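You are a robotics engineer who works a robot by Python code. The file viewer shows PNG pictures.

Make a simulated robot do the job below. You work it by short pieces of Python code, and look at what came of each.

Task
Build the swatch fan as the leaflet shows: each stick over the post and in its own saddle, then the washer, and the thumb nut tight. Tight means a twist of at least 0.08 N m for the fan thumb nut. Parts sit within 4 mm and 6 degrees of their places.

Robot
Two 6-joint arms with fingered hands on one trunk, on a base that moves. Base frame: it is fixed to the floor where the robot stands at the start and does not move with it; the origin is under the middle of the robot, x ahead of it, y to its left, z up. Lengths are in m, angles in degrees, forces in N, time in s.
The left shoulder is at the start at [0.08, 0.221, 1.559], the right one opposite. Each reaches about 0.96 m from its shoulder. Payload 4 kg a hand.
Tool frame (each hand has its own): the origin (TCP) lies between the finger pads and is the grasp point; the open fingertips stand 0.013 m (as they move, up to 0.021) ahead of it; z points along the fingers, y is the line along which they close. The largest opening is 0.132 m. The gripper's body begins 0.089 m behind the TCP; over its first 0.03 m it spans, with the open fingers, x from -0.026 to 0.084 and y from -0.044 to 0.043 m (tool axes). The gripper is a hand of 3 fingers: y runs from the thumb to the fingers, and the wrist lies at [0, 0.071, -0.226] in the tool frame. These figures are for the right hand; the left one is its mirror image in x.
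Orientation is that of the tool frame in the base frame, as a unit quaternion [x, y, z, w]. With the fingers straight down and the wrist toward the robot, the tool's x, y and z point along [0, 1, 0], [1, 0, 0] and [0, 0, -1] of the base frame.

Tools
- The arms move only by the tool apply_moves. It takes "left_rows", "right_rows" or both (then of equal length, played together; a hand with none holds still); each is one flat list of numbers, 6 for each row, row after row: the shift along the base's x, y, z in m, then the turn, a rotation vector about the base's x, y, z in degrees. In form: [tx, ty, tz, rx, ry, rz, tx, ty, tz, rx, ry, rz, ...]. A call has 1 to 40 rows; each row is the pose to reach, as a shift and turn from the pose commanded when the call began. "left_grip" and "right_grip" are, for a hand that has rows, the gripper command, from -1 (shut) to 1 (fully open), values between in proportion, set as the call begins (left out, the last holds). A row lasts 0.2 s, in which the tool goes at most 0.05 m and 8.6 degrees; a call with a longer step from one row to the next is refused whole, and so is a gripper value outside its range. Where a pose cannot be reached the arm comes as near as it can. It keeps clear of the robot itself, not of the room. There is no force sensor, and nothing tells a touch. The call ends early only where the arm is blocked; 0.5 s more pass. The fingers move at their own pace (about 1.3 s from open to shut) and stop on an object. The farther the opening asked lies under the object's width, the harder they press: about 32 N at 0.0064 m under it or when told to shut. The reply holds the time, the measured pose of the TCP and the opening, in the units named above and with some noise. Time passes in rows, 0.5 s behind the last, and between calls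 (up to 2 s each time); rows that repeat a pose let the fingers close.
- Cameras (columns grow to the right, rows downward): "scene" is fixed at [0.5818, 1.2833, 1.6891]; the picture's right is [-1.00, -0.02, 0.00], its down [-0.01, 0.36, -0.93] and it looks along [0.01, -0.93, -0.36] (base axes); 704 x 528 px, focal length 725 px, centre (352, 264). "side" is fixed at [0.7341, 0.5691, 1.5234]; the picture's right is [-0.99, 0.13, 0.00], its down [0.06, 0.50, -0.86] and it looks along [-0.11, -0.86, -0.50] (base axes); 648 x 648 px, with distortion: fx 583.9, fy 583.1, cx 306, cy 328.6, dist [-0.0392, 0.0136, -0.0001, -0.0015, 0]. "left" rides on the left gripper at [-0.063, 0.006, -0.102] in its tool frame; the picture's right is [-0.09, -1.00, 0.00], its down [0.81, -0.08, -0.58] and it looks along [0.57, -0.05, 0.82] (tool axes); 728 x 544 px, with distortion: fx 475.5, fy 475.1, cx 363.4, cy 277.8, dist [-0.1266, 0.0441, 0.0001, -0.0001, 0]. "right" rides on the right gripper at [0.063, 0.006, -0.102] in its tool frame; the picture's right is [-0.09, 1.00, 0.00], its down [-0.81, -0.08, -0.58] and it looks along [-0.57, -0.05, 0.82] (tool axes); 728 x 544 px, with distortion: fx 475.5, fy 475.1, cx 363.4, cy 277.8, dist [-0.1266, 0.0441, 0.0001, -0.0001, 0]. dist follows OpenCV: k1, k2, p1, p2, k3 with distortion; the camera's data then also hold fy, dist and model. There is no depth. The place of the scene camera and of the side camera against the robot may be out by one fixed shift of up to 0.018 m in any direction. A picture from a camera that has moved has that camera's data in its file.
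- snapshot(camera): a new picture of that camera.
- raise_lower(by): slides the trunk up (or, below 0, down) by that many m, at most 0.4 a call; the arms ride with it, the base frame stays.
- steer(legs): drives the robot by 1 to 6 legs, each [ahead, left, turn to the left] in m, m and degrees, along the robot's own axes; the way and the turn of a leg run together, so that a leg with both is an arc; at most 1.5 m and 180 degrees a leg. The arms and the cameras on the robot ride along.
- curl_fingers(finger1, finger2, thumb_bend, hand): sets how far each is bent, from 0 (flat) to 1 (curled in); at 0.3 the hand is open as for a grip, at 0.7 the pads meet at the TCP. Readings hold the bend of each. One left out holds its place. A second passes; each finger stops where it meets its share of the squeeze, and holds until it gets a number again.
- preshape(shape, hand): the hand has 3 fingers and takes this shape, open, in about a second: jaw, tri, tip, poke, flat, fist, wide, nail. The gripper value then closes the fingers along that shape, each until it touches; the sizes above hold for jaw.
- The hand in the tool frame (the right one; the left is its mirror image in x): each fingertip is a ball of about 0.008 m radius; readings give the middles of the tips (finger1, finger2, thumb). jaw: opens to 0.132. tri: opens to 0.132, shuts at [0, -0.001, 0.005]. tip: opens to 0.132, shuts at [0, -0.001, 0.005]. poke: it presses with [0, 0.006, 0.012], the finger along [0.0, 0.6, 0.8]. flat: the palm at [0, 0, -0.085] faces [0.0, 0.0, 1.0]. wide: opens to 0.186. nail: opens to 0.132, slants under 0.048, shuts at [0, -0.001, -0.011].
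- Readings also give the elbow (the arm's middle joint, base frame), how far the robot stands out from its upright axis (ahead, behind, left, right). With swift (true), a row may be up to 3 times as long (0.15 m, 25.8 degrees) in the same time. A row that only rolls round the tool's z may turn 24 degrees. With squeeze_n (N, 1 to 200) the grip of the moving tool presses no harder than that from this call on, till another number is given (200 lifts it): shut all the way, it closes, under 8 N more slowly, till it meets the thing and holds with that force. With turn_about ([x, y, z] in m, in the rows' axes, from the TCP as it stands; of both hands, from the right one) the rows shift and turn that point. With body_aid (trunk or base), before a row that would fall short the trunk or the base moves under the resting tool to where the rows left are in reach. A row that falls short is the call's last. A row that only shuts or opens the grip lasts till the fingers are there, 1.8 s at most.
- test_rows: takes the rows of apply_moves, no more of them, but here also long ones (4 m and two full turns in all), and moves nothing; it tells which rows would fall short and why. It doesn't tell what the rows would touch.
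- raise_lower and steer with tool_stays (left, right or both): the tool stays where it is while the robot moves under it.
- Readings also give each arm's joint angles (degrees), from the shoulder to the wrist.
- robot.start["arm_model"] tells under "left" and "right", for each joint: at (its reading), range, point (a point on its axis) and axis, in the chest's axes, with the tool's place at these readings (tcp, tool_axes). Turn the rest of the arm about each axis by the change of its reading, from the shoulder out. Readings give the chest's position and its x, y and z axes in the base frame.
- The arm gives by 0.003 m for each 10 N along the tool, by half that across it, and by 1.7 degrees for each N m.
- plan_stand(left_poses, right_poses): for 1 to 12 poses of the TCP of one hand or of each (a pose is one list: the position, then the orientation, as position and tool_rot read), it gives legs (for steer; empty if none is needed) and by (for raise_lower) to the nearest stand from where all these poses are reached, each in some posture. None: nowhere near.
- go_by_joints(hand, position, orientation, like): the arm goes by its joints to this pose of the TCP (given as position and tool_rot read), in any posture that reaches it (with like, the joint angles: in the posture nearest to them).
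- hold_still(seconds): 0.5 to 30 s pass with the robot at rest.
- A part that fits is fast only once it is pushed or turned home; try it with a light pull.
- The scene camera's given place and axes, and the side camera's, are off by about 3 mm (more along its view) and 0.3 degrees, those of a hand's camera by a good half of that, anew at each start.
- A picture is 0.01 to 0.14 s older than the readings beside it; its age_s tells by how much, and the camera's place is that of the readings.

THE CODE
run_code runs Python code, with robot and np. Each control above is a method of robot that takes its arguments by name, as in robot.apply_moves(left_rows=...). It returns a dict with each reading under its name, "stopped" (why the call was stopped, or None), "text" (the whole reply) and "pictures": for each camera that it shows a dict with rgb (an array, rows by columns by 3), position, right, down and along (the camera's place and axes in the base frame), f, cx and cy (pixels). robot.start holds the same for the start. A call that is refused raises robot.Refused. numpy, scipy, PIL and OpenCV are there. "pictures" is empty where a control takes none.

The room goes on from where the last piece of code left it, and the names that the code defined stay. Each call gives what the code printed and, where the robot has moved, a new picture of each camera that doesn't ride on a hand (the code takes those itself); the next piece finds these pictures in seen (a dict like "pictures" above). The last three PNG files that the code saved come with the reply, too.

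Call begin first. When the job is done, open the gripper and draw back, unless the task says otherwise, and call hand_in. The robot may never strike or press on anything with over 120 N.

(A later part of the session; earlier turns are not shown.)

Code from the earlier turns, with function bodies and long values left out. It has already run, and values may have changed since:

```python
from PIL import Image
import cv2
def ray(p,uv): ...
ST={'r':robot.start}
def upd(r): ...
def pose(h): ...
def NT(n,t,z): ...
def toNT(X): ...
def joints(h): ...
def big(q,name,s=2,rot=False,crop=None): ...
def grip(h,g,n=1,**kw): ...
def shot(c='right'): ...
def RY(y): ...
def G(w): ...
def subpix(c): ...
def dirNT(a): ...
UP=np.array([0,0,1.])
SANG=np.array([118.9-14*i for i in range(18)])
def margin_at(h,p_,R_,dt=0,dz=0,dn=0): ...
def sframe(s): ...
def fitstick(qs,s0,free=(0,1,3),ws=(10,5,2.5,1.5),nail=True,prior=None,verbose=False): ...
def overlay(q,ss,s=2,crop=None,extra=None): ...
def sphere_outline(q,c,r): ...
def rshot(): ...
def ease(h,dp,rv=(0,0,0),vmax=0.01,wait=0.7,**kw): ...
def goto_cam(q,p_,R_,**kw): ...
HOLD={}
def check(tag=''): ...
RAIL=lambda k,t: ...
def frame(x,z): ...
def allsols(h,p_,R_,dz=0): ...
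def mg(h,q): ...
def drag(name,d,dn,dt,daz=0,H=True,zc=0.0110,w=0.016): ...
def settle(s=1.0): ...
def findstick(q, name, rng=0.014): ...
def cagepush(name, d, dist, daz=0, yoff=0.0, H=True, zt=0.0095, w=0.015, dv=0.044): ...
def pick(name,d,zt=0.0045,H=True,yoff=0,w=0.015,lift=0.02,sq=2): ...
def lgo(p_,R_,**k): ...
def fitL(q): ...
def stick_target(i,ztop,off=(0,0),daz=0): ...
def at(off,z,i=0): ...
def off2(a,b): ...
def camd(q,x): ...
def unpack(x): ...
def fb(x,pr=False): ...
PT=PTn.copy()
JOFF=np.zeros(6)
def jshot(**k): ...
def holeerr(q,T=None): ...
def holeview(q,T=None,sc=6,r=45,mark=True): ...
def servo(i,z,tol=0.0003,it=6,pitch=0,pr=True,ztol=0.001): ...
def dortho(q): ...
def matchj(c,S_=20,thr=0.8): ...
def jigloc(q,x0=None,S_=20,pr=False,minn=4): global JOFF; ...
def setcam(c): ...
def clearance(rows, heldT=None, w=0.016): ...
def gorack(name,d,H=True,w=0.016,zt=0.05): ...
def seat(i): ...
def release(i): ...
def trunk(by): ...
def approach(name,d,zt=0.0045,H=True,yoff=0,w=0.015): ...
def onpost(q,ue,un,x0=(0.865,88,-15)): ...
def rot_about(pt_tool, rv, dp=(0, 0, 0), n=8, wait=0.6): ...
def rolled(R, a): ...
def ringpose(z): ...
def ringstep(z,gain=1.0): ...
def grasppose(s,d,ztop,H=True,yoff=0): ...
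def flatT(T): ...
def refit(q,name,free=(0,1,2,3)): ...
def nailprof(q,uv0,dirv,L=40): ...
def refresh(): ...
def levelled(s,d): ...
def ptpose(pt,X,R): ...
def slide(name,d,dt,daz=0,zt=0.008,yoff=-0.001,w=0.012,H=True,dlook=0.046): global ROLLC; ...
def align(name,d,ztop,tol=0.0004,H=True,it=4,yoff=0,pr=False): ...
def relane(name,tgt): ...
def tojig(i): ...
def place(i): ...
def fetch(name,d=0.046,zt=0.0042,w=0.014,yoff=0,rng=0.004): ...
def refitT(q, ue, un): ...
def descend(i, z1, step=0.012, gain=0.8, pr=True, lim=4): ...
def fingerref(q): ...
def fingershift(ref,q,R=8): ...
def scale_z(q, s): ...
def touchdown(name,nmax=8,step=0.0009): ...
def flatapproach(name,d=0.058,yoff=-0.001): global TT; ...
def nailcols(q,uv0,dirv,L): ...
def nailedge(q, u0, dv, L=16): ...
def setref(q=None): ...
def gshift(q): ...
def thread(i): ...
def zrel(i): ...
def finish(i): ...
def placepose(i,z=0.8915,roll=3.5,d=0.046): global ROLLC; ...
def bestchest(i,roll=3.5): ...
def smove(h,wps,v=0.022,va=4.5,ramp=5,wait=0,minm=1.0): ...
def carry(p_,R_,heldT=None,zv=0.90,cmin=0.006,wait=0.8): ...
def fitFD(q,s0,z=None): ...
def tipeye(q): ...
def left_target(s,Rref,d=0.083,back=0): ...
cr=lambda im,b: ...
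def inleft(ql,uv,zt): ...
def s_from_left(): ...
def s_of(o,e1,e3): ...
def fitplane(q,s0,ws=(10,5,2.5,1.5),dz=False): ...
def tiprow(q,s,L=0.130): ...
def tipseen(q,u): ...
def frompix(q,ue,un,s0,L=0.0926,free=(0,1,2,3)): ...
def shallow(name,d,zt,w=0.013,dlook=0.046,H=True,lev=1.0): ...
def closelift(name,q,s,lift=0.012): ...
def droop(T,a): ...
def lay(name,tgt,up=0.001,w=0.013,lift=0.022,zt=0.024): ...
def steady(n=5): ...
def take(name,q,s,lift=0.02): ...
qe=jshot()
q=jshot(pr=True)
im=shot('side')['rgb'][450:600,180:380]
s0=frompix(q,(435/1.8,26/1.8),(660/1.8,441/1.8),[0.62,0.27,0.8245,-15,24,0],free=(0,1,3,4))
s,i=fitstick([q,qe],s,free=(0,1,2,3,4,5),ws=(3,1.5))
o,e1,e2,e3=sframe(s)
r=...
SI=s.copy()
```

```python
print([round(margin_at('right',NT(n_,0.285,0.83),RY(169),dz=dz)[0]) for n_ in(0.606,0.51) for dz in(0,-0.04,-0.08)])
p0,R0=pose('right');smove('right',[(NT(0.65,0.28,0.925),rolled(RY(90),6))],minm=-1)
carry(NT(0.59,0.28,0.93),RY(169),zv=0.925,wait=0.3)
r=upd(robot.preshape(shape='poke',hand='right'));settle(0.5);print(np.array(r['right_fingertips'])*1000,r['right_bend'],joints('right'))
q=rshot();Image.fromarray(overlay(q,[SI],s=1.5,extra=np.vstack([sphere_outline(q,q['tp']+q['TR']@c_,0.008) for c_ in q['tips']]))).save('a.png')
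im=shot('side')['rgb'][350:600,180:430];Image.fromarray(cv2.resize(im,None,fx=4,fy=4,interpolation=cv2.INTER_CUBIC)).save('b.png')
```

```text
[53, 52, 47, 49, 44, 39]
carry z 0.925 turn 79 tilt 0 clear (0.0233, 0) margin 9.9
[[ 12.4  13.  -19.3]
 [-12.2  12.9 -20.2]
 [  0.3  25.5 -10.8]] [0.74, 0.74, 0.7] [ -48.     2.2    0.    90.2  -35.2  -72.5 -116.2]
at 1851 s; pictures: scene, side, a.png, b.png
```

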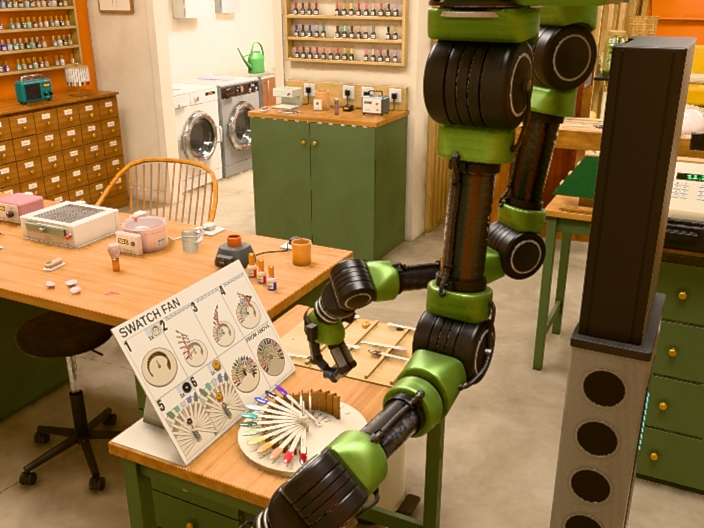

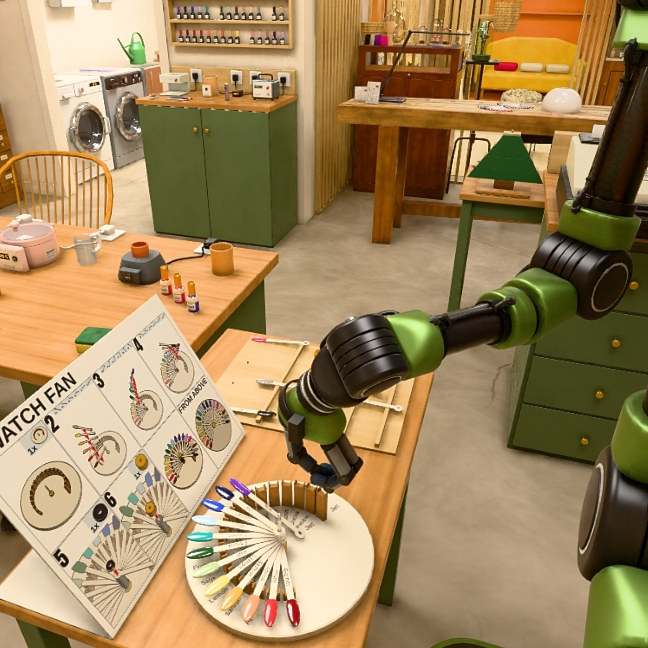

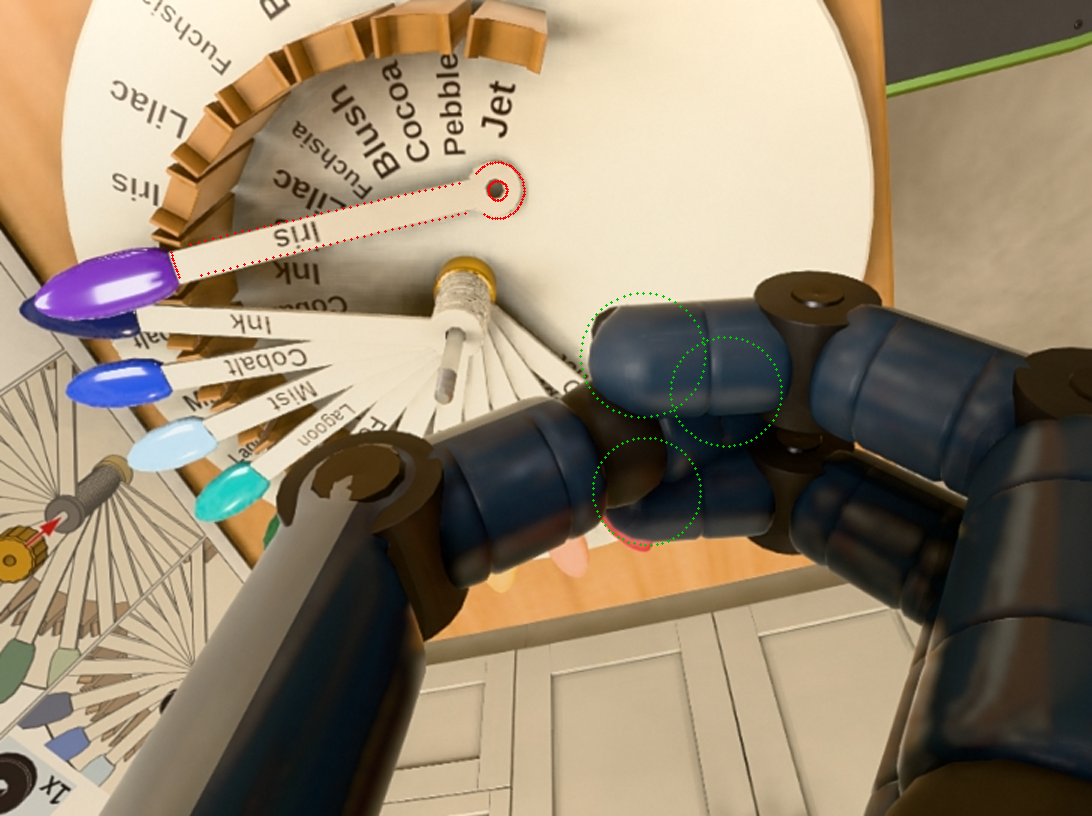

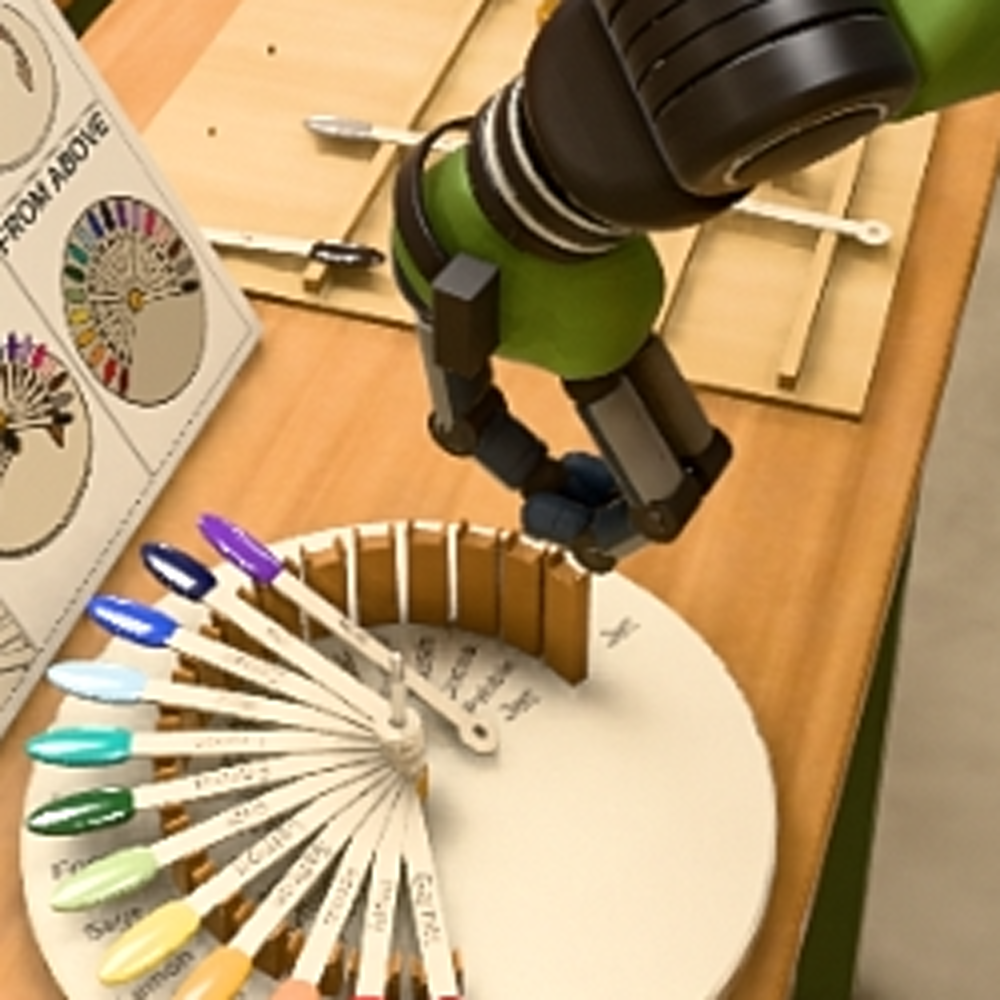

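```python
settle(1);print(np.array(ST['r']['right_fingertips'])*1000)
r=upd(robot.preshape(shape='jaw',hand='right'));settle(0.5);print(np.array(r['right_fingertips'])*1000,r['right_bend'])
ims=[]
for f1,f2,th in((0.65,0.65,0.3),(0.65,0.65,0.0),(0.0,0.0,0.65),(0.65,0.0,0.0)):
    r=upd(robot.curl_fingers(finger1=f1,finger2=f2,thumb_bend=th,hand='right'));settle(0.7);print((f1,f2,th),(np.array(ST['r']['right_fingertips'])*1000).round(1).tolist())
    ims.append(cv2.resize(shot('side')['rgb'][380:530,220:400],None,fx=4,fy=4,interpolation=cv2.INTER_CUBIC))
Image.fromarray(np.vstack([np.hstack(ims[:2]),np.hstack(ims[2:])])).save('a.png')
# joint places of the closed hand, from the earlier picture of a held stick
q=rshot()
def intoolpx(uv,x):
    d=(q['TR'].T@ray(q,np.array([uv],float)).T).T[0];o=q['TR'].T@(q['position']-q['tp']);return ((o+d*(x-o[0])/d[0])*1000).round(1)
print('f1 distal joint',intoolpx((485,175),0.0215),'middle',intoolpx((608,242),0.0225),'thumb distal',intoolpx((268,272),0.0),'middle',intoolpx((122,330),0.011))
```

```text
[[ 12.2  13.2 -21.7]
 [-12.4  14.1 -22.2]
 [  0.1  26.6 -14.1]]
[[ 11.6  69.4   6.7]
 [-11.5  68.8   6.4]
 [ -0.2 -68.1   6.6]] [0.33, 0.33, 0.31]
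(0.65, 0.65, 0.3) [[11.7, 59.9, 10.0], [-11.7, 60.6, 9.6], [0.0, -75.0, 4.0]]
(0.65, 0.65, 0.0) [[12.8, 44.7, 10.8], [-12.0, 43.9, 11.2], [-0.4, -90.7, -6.0]]
(0.0, 0.0, 0.65) [[12.3, 57.8, 10.2], [-11.2, 59.4, 10.0], [0.2, -72.7, 5.0]]
(0.65, 0.0, 0.0) [[12.1, 45.2, 9.9], [-12.0, 75.9, 5.0], [0.1, -89.4, -5.0]]
f1 distal joint [ 21.5  25.5 -16.4] middle [ 22.5  37.2 -44.7] thumb distal [ -0.  -22.  -11.5] middle [ 11.  -40.3 -42.3]
at 1862 s; pictures: scene, side, a.png
```

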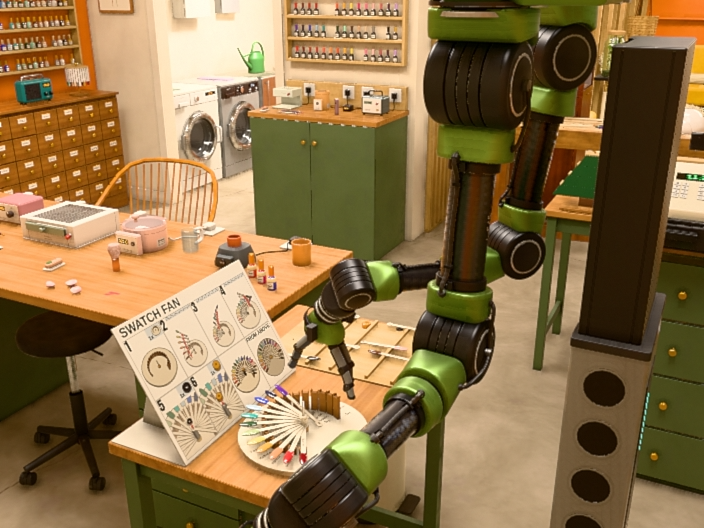

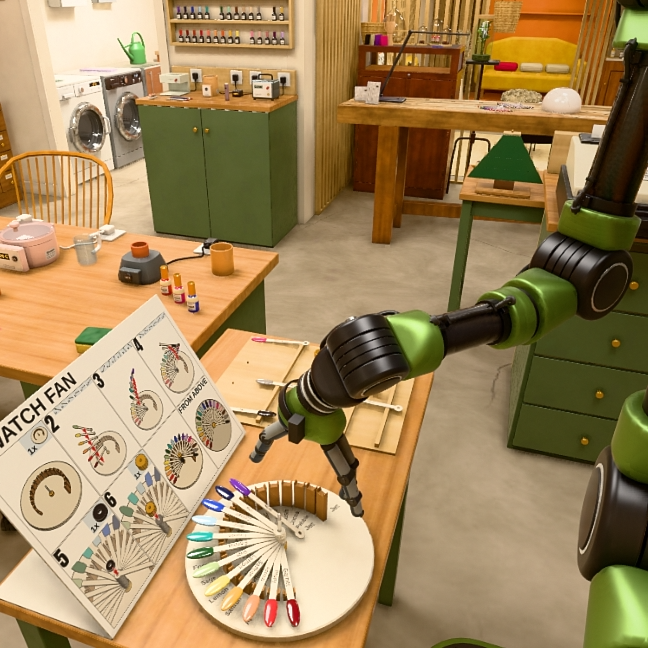

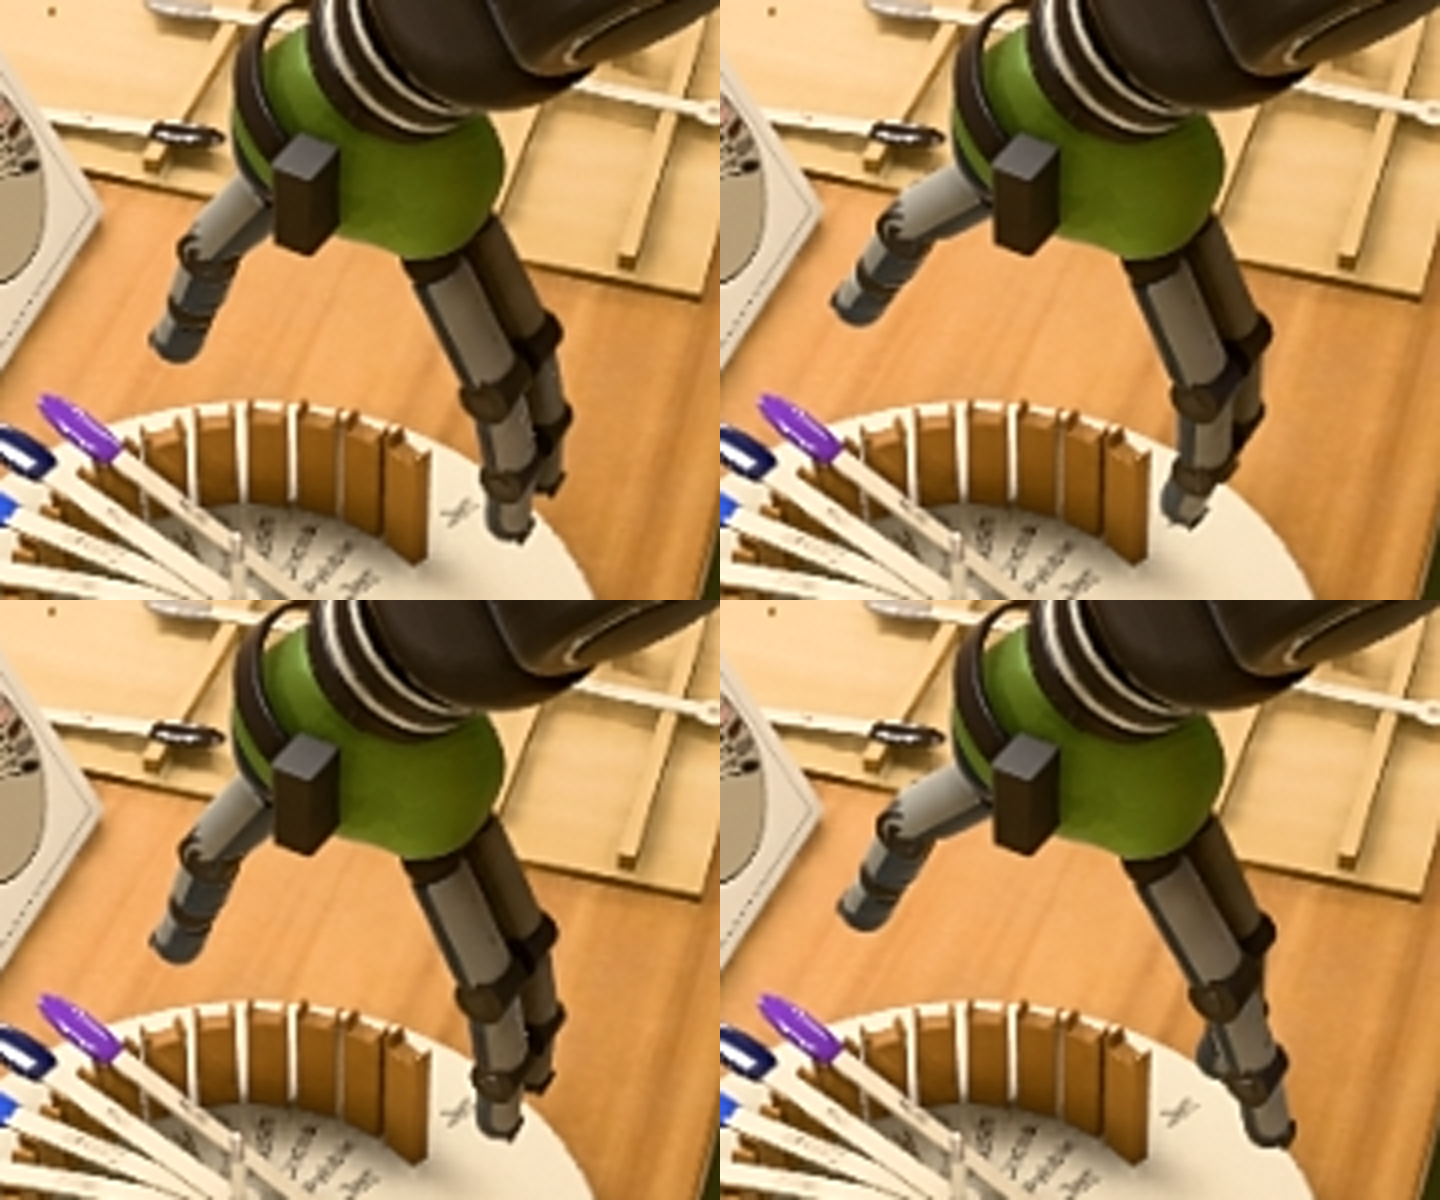

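```python
grip('right',0.8,n=5,squeeze_n=20);settle(1.0);print((np.array(ST['r']['right_fingertips'])*1000).round(1).tolist())
TH=np.array(ST['r']['right_fingertips'])[2];RD=RY(169)
o,e1,e2,e3=sframe(SI);cb=o+e3*0.0074
def thumbto(c_,q,R_=None,**k):
    R_=R_ or RD;return goto_cam(q,c_-R_.apply(TH),R_,**k)
q=rshot();q=camd(q,JOFF);q=setcam(q)
thumbto(cb+UP*0.075,q,vmax=0.02);q=jshot(pr=True)
thumbto(cb+UP*0.014,q,vmax=0.015)
try: q=jshot(pr=True)
except Exception as e: print(e);q=setcam(camd(rshot(),JOFF))
tw=q['tp']+q['TR']@q['tips'][2];print(toNT(tw-cb)*1000)
Image.fromarray(overlay(q,[SI],s=2,extra=sphere_outline(q,tw,0.008))).save('a.png')
im=shot('side')['rgb'][450:600,200:400];Image.fromarray(cv2.resize(im,None,fx=5,fy=5,interpolation=cv2.INTER_CUBIC)).save('b.png')
```

```text
[[11.7, 67.7, 4.3], [-11.8, 67.2, 5.1], [0.1, -67.1, 3.4]]
jig n 13 e 0.07 [ 1.   0.5 -0.3] [0.03 0.   0.02]
jig n 8 e 0.05 [-0.7 -0.4  0.5] [ 0.05 -0.07  0.01]
[-0.2623  0.0081 15.4988]
at 1870 s; pictures: scene, side, a.png, b.png
```

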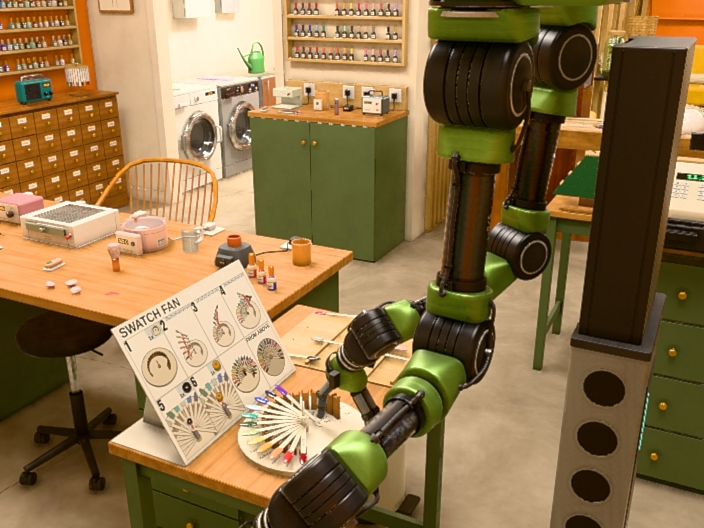

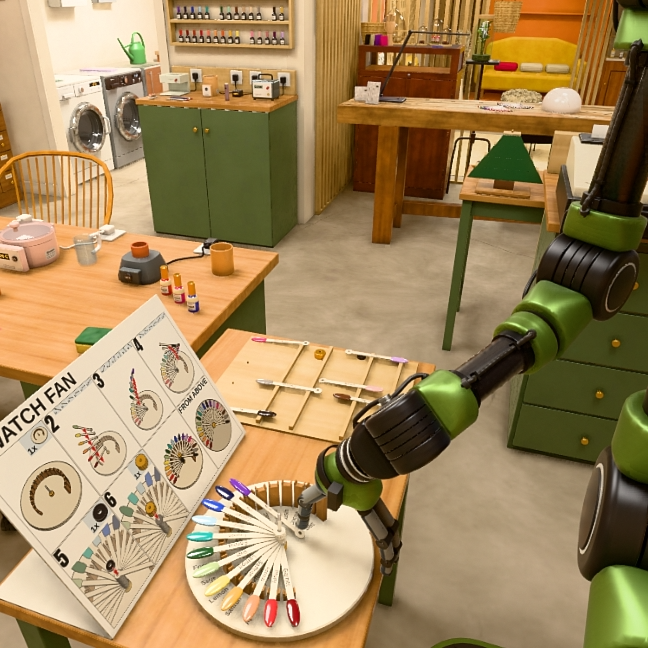

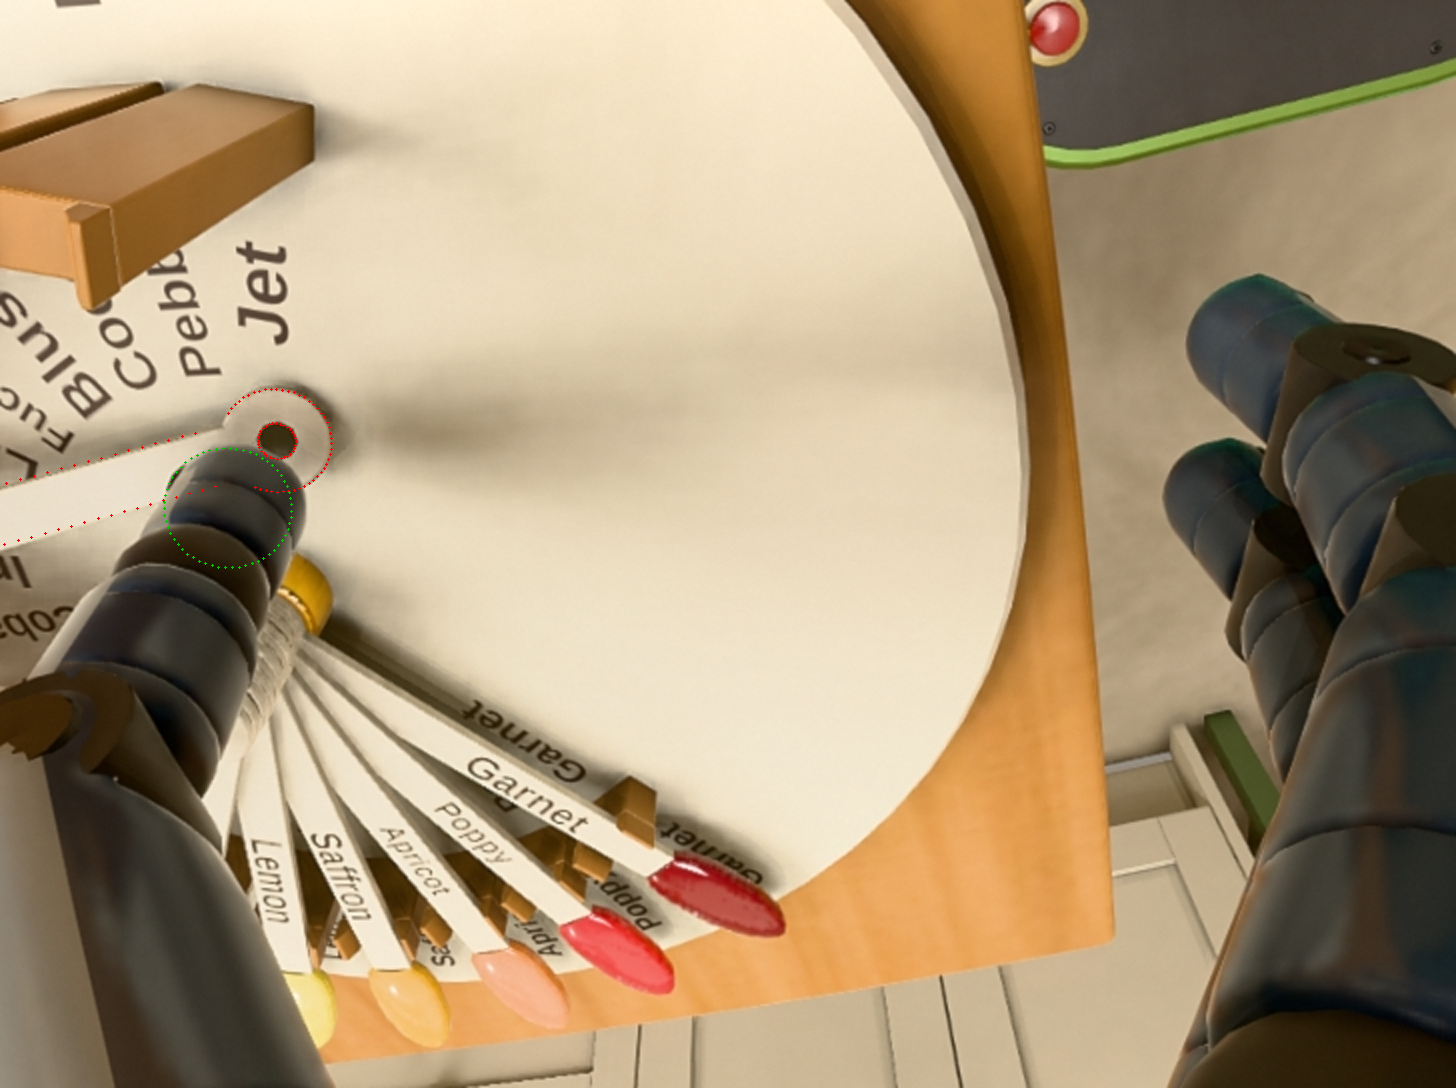

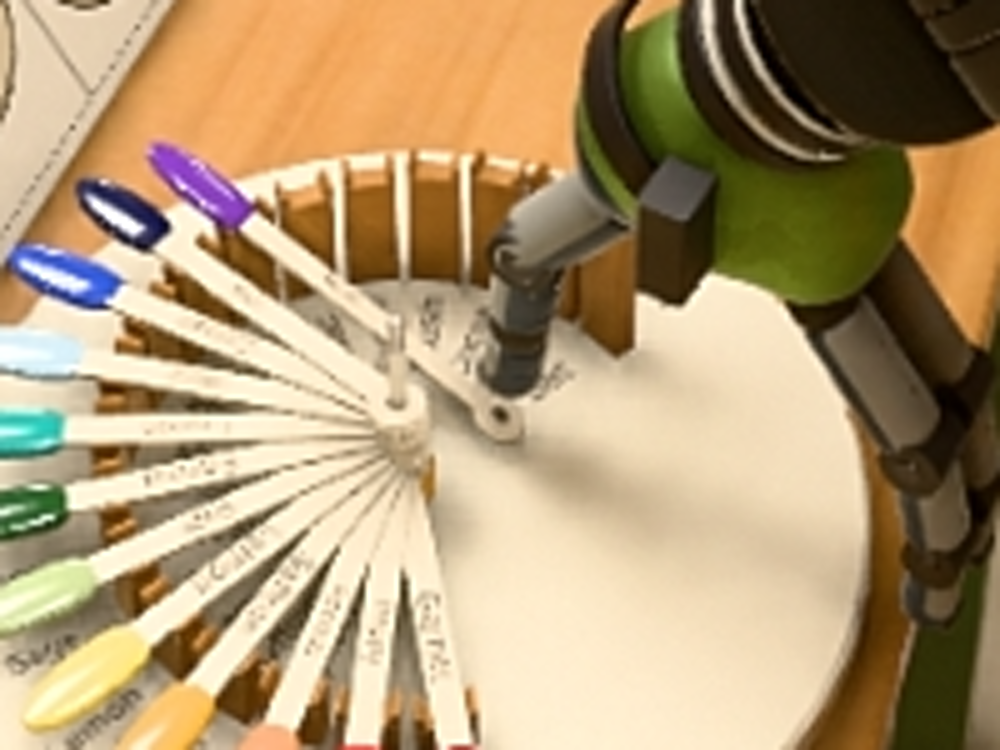

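```python
def jq():
    try: return jshot()
    except Exception as e: return setcam(camd(rshot(),JOFF))
def patchshift(a,b,box):
    x0,y0,x1,y1=box;g=lambda q:cv2.cvtColor(q['rgb'],cv2.COLOR_RGB2GRAY).astype(np.float32)
    r=subpix(cv2.matchTemplate(g(b)[y0-8:y1+8,x0-8:x1+8],g(a)[y0:y1,x0:x1],cv2.TM_CCOEFF_NORMED));return None if r is None else (round(r[0]-8,2),round(r[1]-8,2))
TH=q['tips'][2]+[0,0.0007,0]
ax=dirNT(SI[3]);cb2=cb+ax*0.0005
thumbto(cb2+UP*0.0045,q);q=jq();qref=q;ims=[]
for k in range(6):
    tw=q['tp']+q['TR']@TH;print(k,(toNT(tw-cb2)*1000).round(1),patchshift(qref,q,(70,255,135,310)),q['tips'][2]*1000,q.get('jn'))
    ims.append(overlay(q,[SI],s=2.5,crop=(0,160,200,320)))
    if k==5 or (tw-cb2)[2]<-0.0007: break
    ease('right',(cb2-tw)*[0.6,0.6,0]-UP*0.0012,wait=0.5);q=jq()
while len(ims)<6: ims.append(ims[-1]*0)
Image.fromarray(np.vstack([np.hstack(ims[:3]),np.hstack(ims[3:6])])).save('a.png')
```

```text
0 [ 0.6 -0.4  4.6] (np.float64(-0.06), np.float64(-0.02)) [  0.1 -67.1   3.4] 8
1 [0.5 0.2 3.5] (np.float64(-0.33), np.float64(0.12)) [  0.1 -67.1   3.4] 7
2 [-0.  -0.3  2.5] (np.float64(-0.94), np.float64(0.13)) [  0.1 -67.1   3.4] 7
3 [-0.1  0.1  2. ] (np.float64(-1.76), np.float64(0.32)) [ -0.6 -68.4   4.5] 7
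4 [0.  0.1 1.9] (np.float64(-1.3), np.float64(0.71)) [ -0.6 -68.4   4.5] 7
5 [-0.5  0.3  2. ] (np.float64(-0.67), np.float64(-1.13)) [ -0.6 -68.4   4.5] 7
at 1879 s; pictures: scene, side, a.png
```

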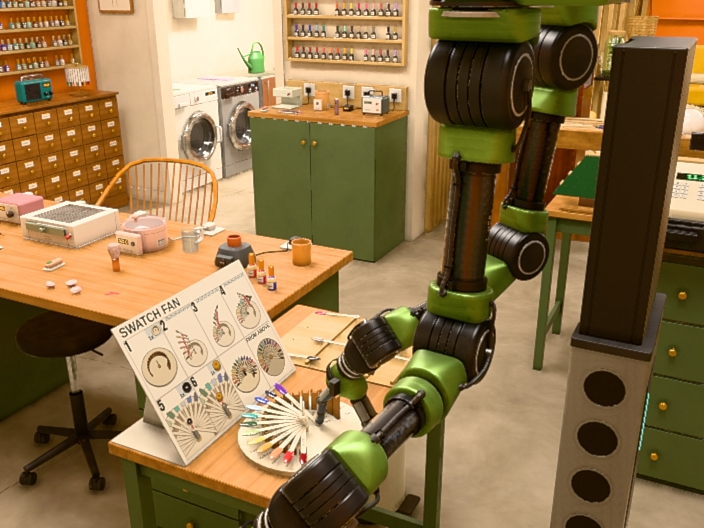

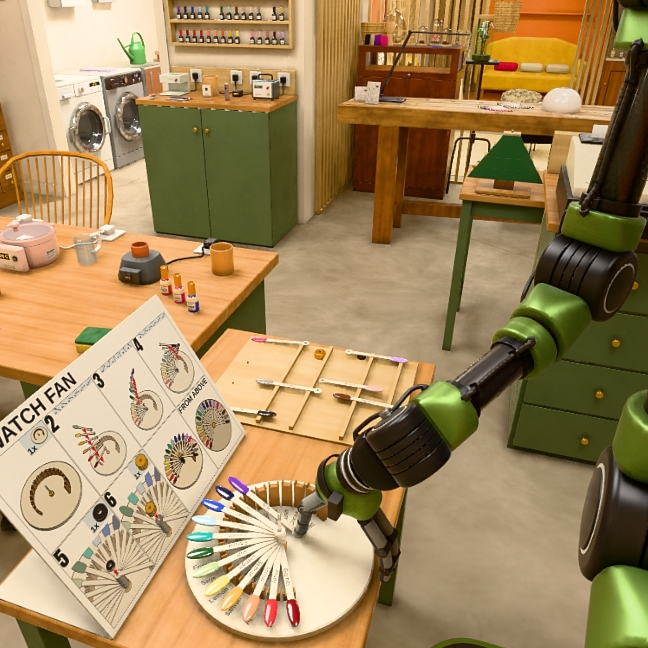

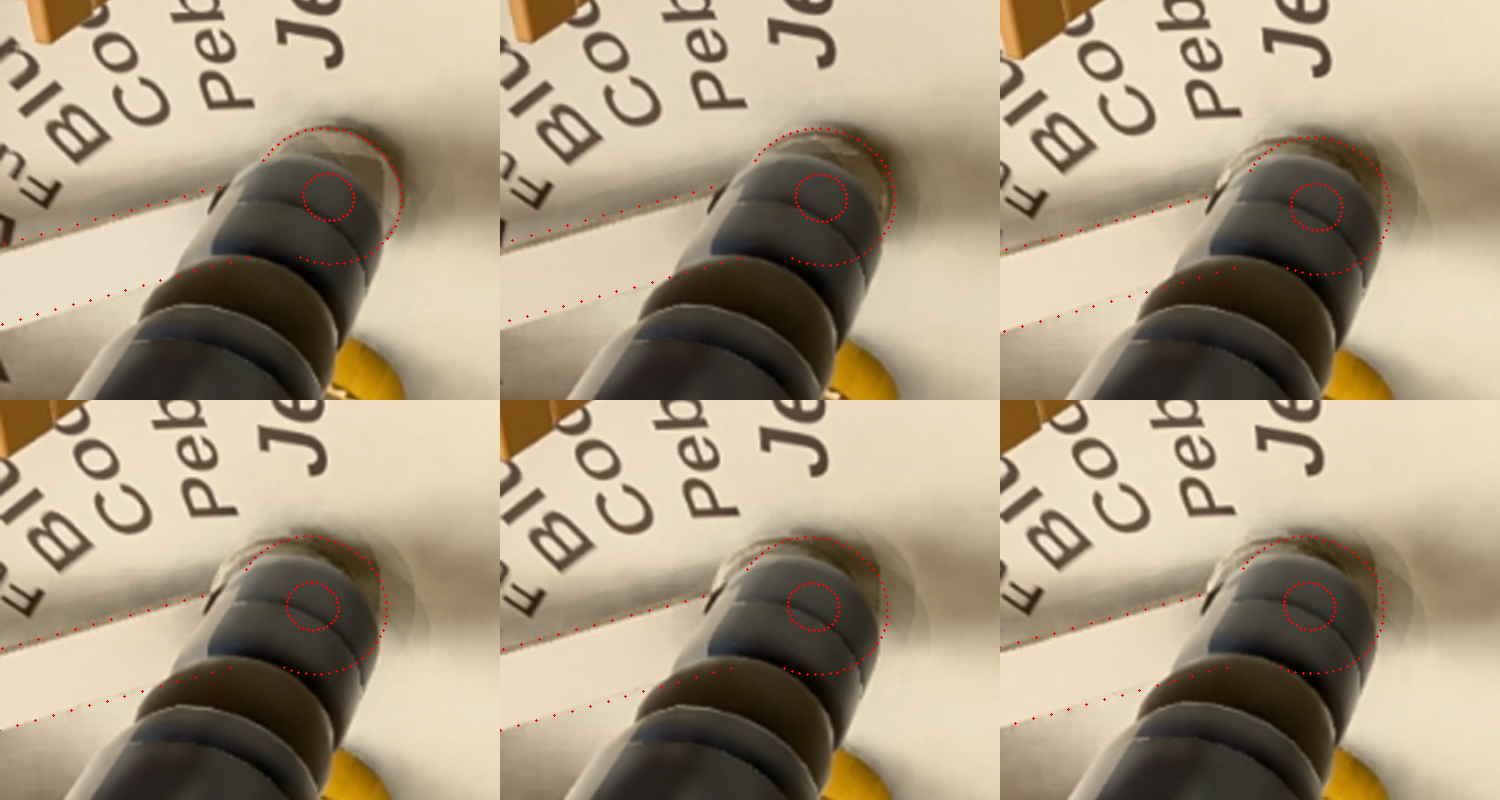

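```python
ease('right',UP*0.0018,wait=0.5);q=jq();ims=[overlay(q,[SI],s=2.5,crop=(0,160,200,320))];print((toNT(q['tp']+q['TR']@TH-cb2)*1000).round(1))
for k in range(2):
    ease('right',-ax*0.004,wait=0.5);q=jq();ims.append(overlay(q,[SI],s=2.5,crop=(0,160,200,320)));print((toNT(q['tp']+q['TR']@TH-cb2)*1000).round(1))
Image.fromarray(np.hstack(ims)).save('a.png')
im=shot('side')['rgb'][450:600,200:400];Image.fromarray(cv2.resize(im,None,fx=5,fy=5,interpolation=cv2.INTER_CUBIC)).save('b.png')
```

```text
[-0.2  0.2  1.8]
[-3.9  0.5  0.5]
[-7.9  1.8  0.8]
at 1884 s; pictures: scene, side, a.png, b.png
```

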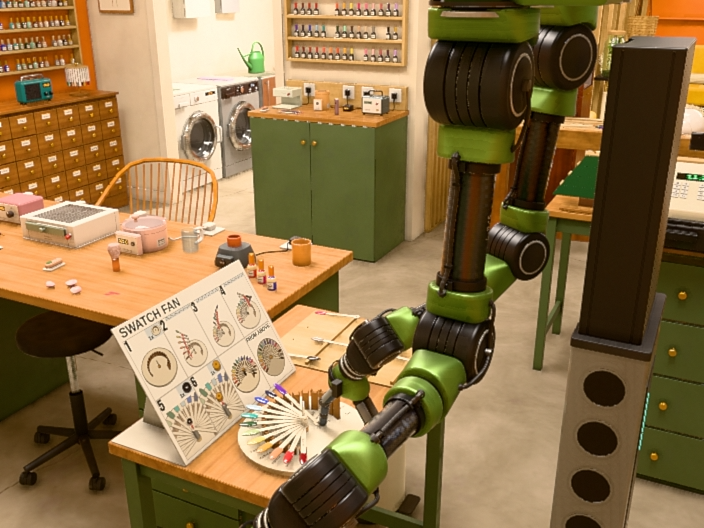

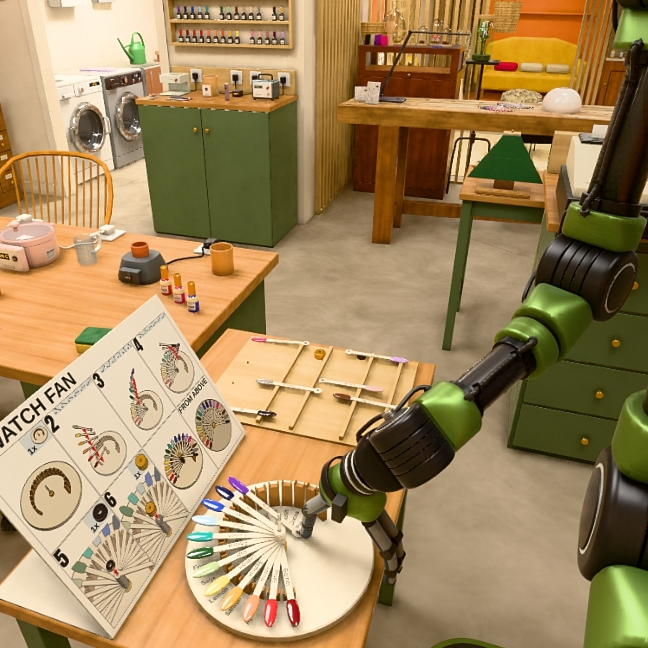

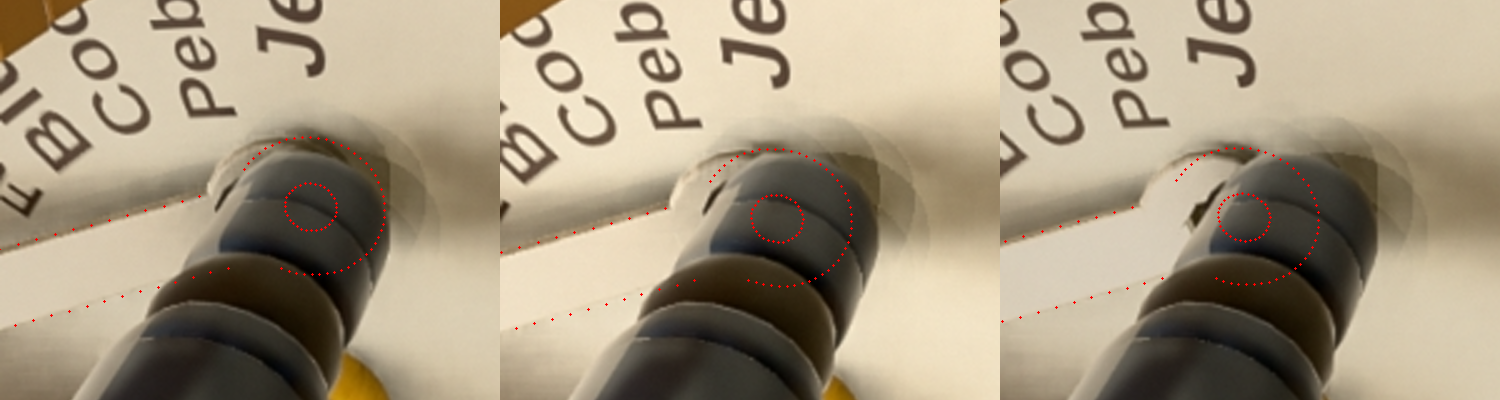

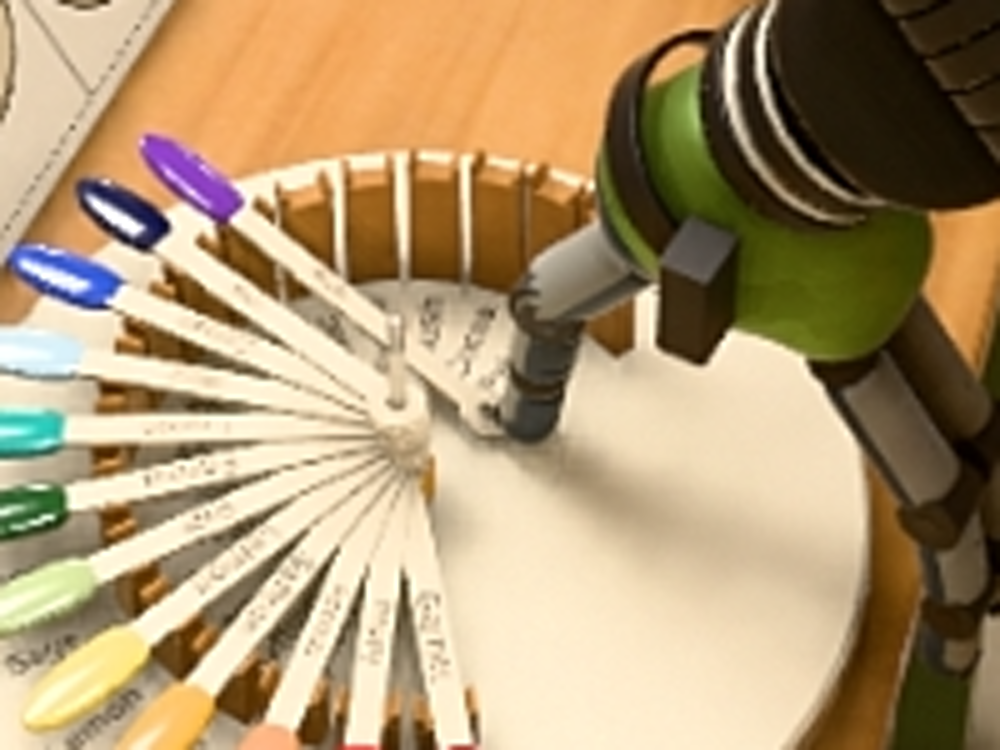

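```python
ease('right',UP*0.016-ax*0.012,wait=0.6);q=jq();print(q.get('jn'))
s0=SI.copy();s0[:2]+=toNT(ax)[:2]*0.0035
s,i=fitstick(q,s0,free=(0,1,3),ws=(6,3,1.5),nail=False);print(s,i)
Image.fromarray(overlay(q,[s],s=3,crop=(0,60,330,400))).save('a.png')
```

```text
7
[  0.6097   0.2809   0.8238 -10.9997  20.6519  12.6625] {'n': [10, 32, 12, 0], 'med': [1.03, 0.21, 0.6, None], 'mad': 0.32}
at 1886 s; pictures: scene, side, a.png
```

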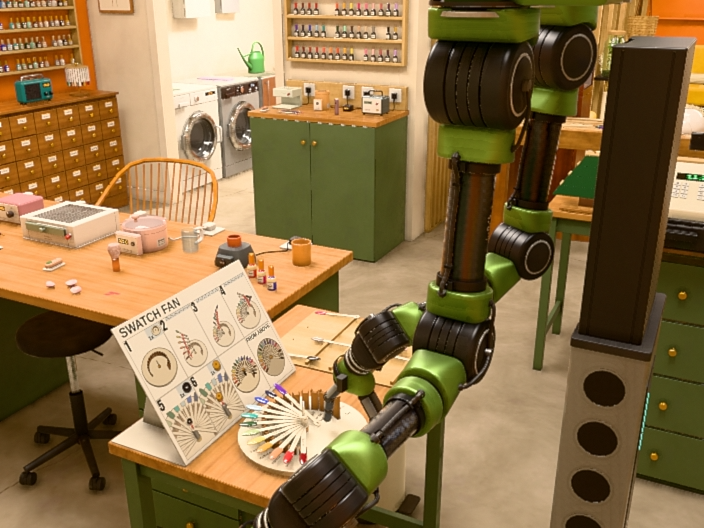

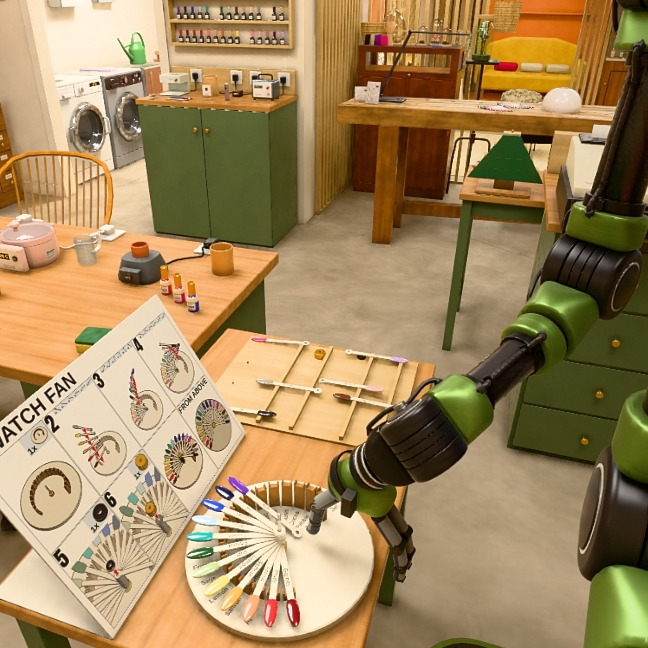

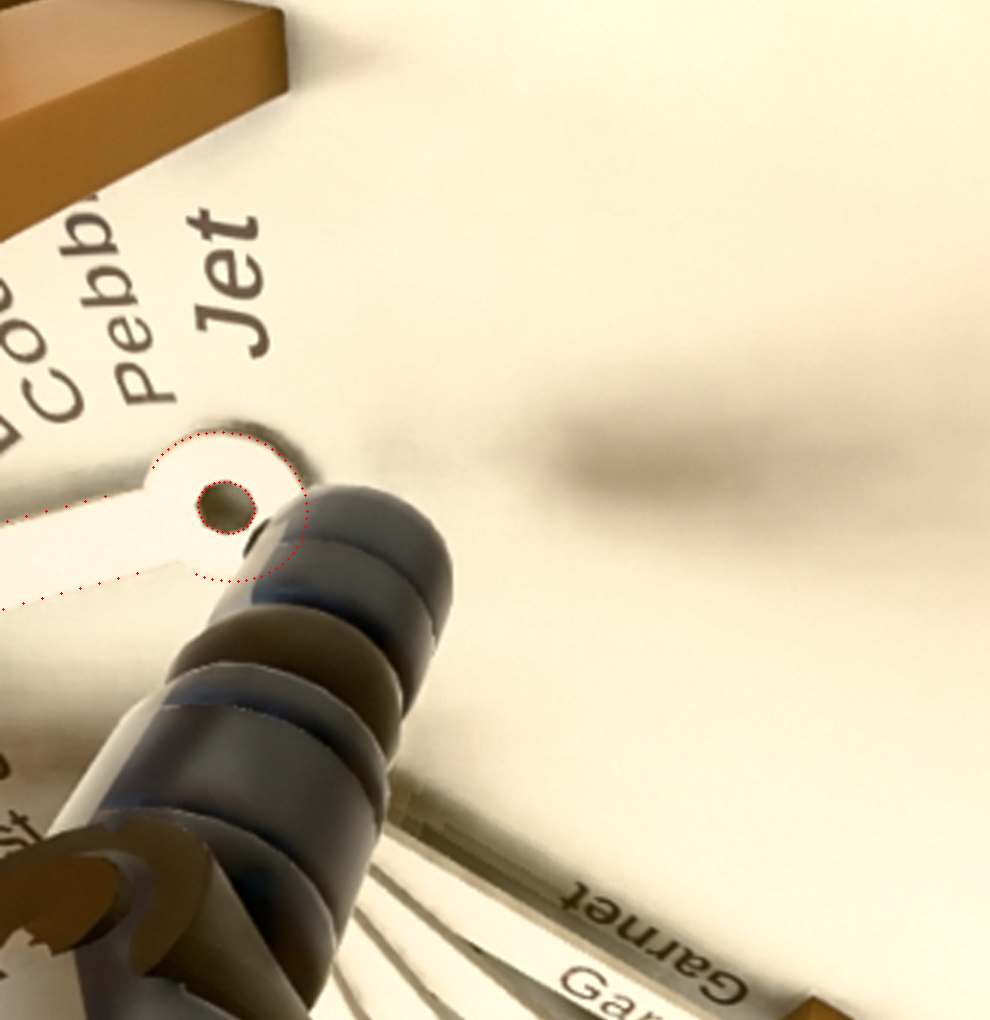

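```python
SI=s.copy();o=NT(*s[:3]);lat=dirNT(s[3]-90);TH=q['tips'][2]+[0,0.0007,0]
c1=o+ax*0.0165+lat*0.0135;c1[2]=0.8282
thumbto(c1+UP*0.019,q);q=jq();thumbto(c1+UP*0.002,q);q=jq();print(toNT(q['tp']+q['TR']@TH-c1)*1000);thumbto(c1,q);q=jq();print(toNT(q['tp']+q['TR']@TH-c1)*1000,q.get('jn'))
ims=[overlay(q,[SI],s=2.2,crop=(0,120,230,380))]
for k in range(2):
    c_=c1+dirNT(150)*0.008*(k+1);thumbto(c_,q,vmax=0.003,wait=0.5);q=jq();ims.append(overlay(q,[SI],s=2.2,crop=(0,120,230,380)));print(toNT(q['tp']+q['TR']@TH-c_)*1000,q.get('jn'))
Image.fromarray(np.hstack(ims)).save('a.png')
im=shot('side')['rgb'][450:600,200:400];Image.fromarray(cv2.resize(im,None,fx=5,fy=5,interpolation=cv2.INTER_CUBIC)).save('b.png')
```

```text
[1.1079 0.1037 2.4748]
[ 0.1043 -0.3263 -0.2552] 4
[-0.3104  0.1725 -0.0722] 7
[ 0.0825 -0.5943 -0.5239] 5
at 1896 s; pictures: scene, side, a.png, b.png
```

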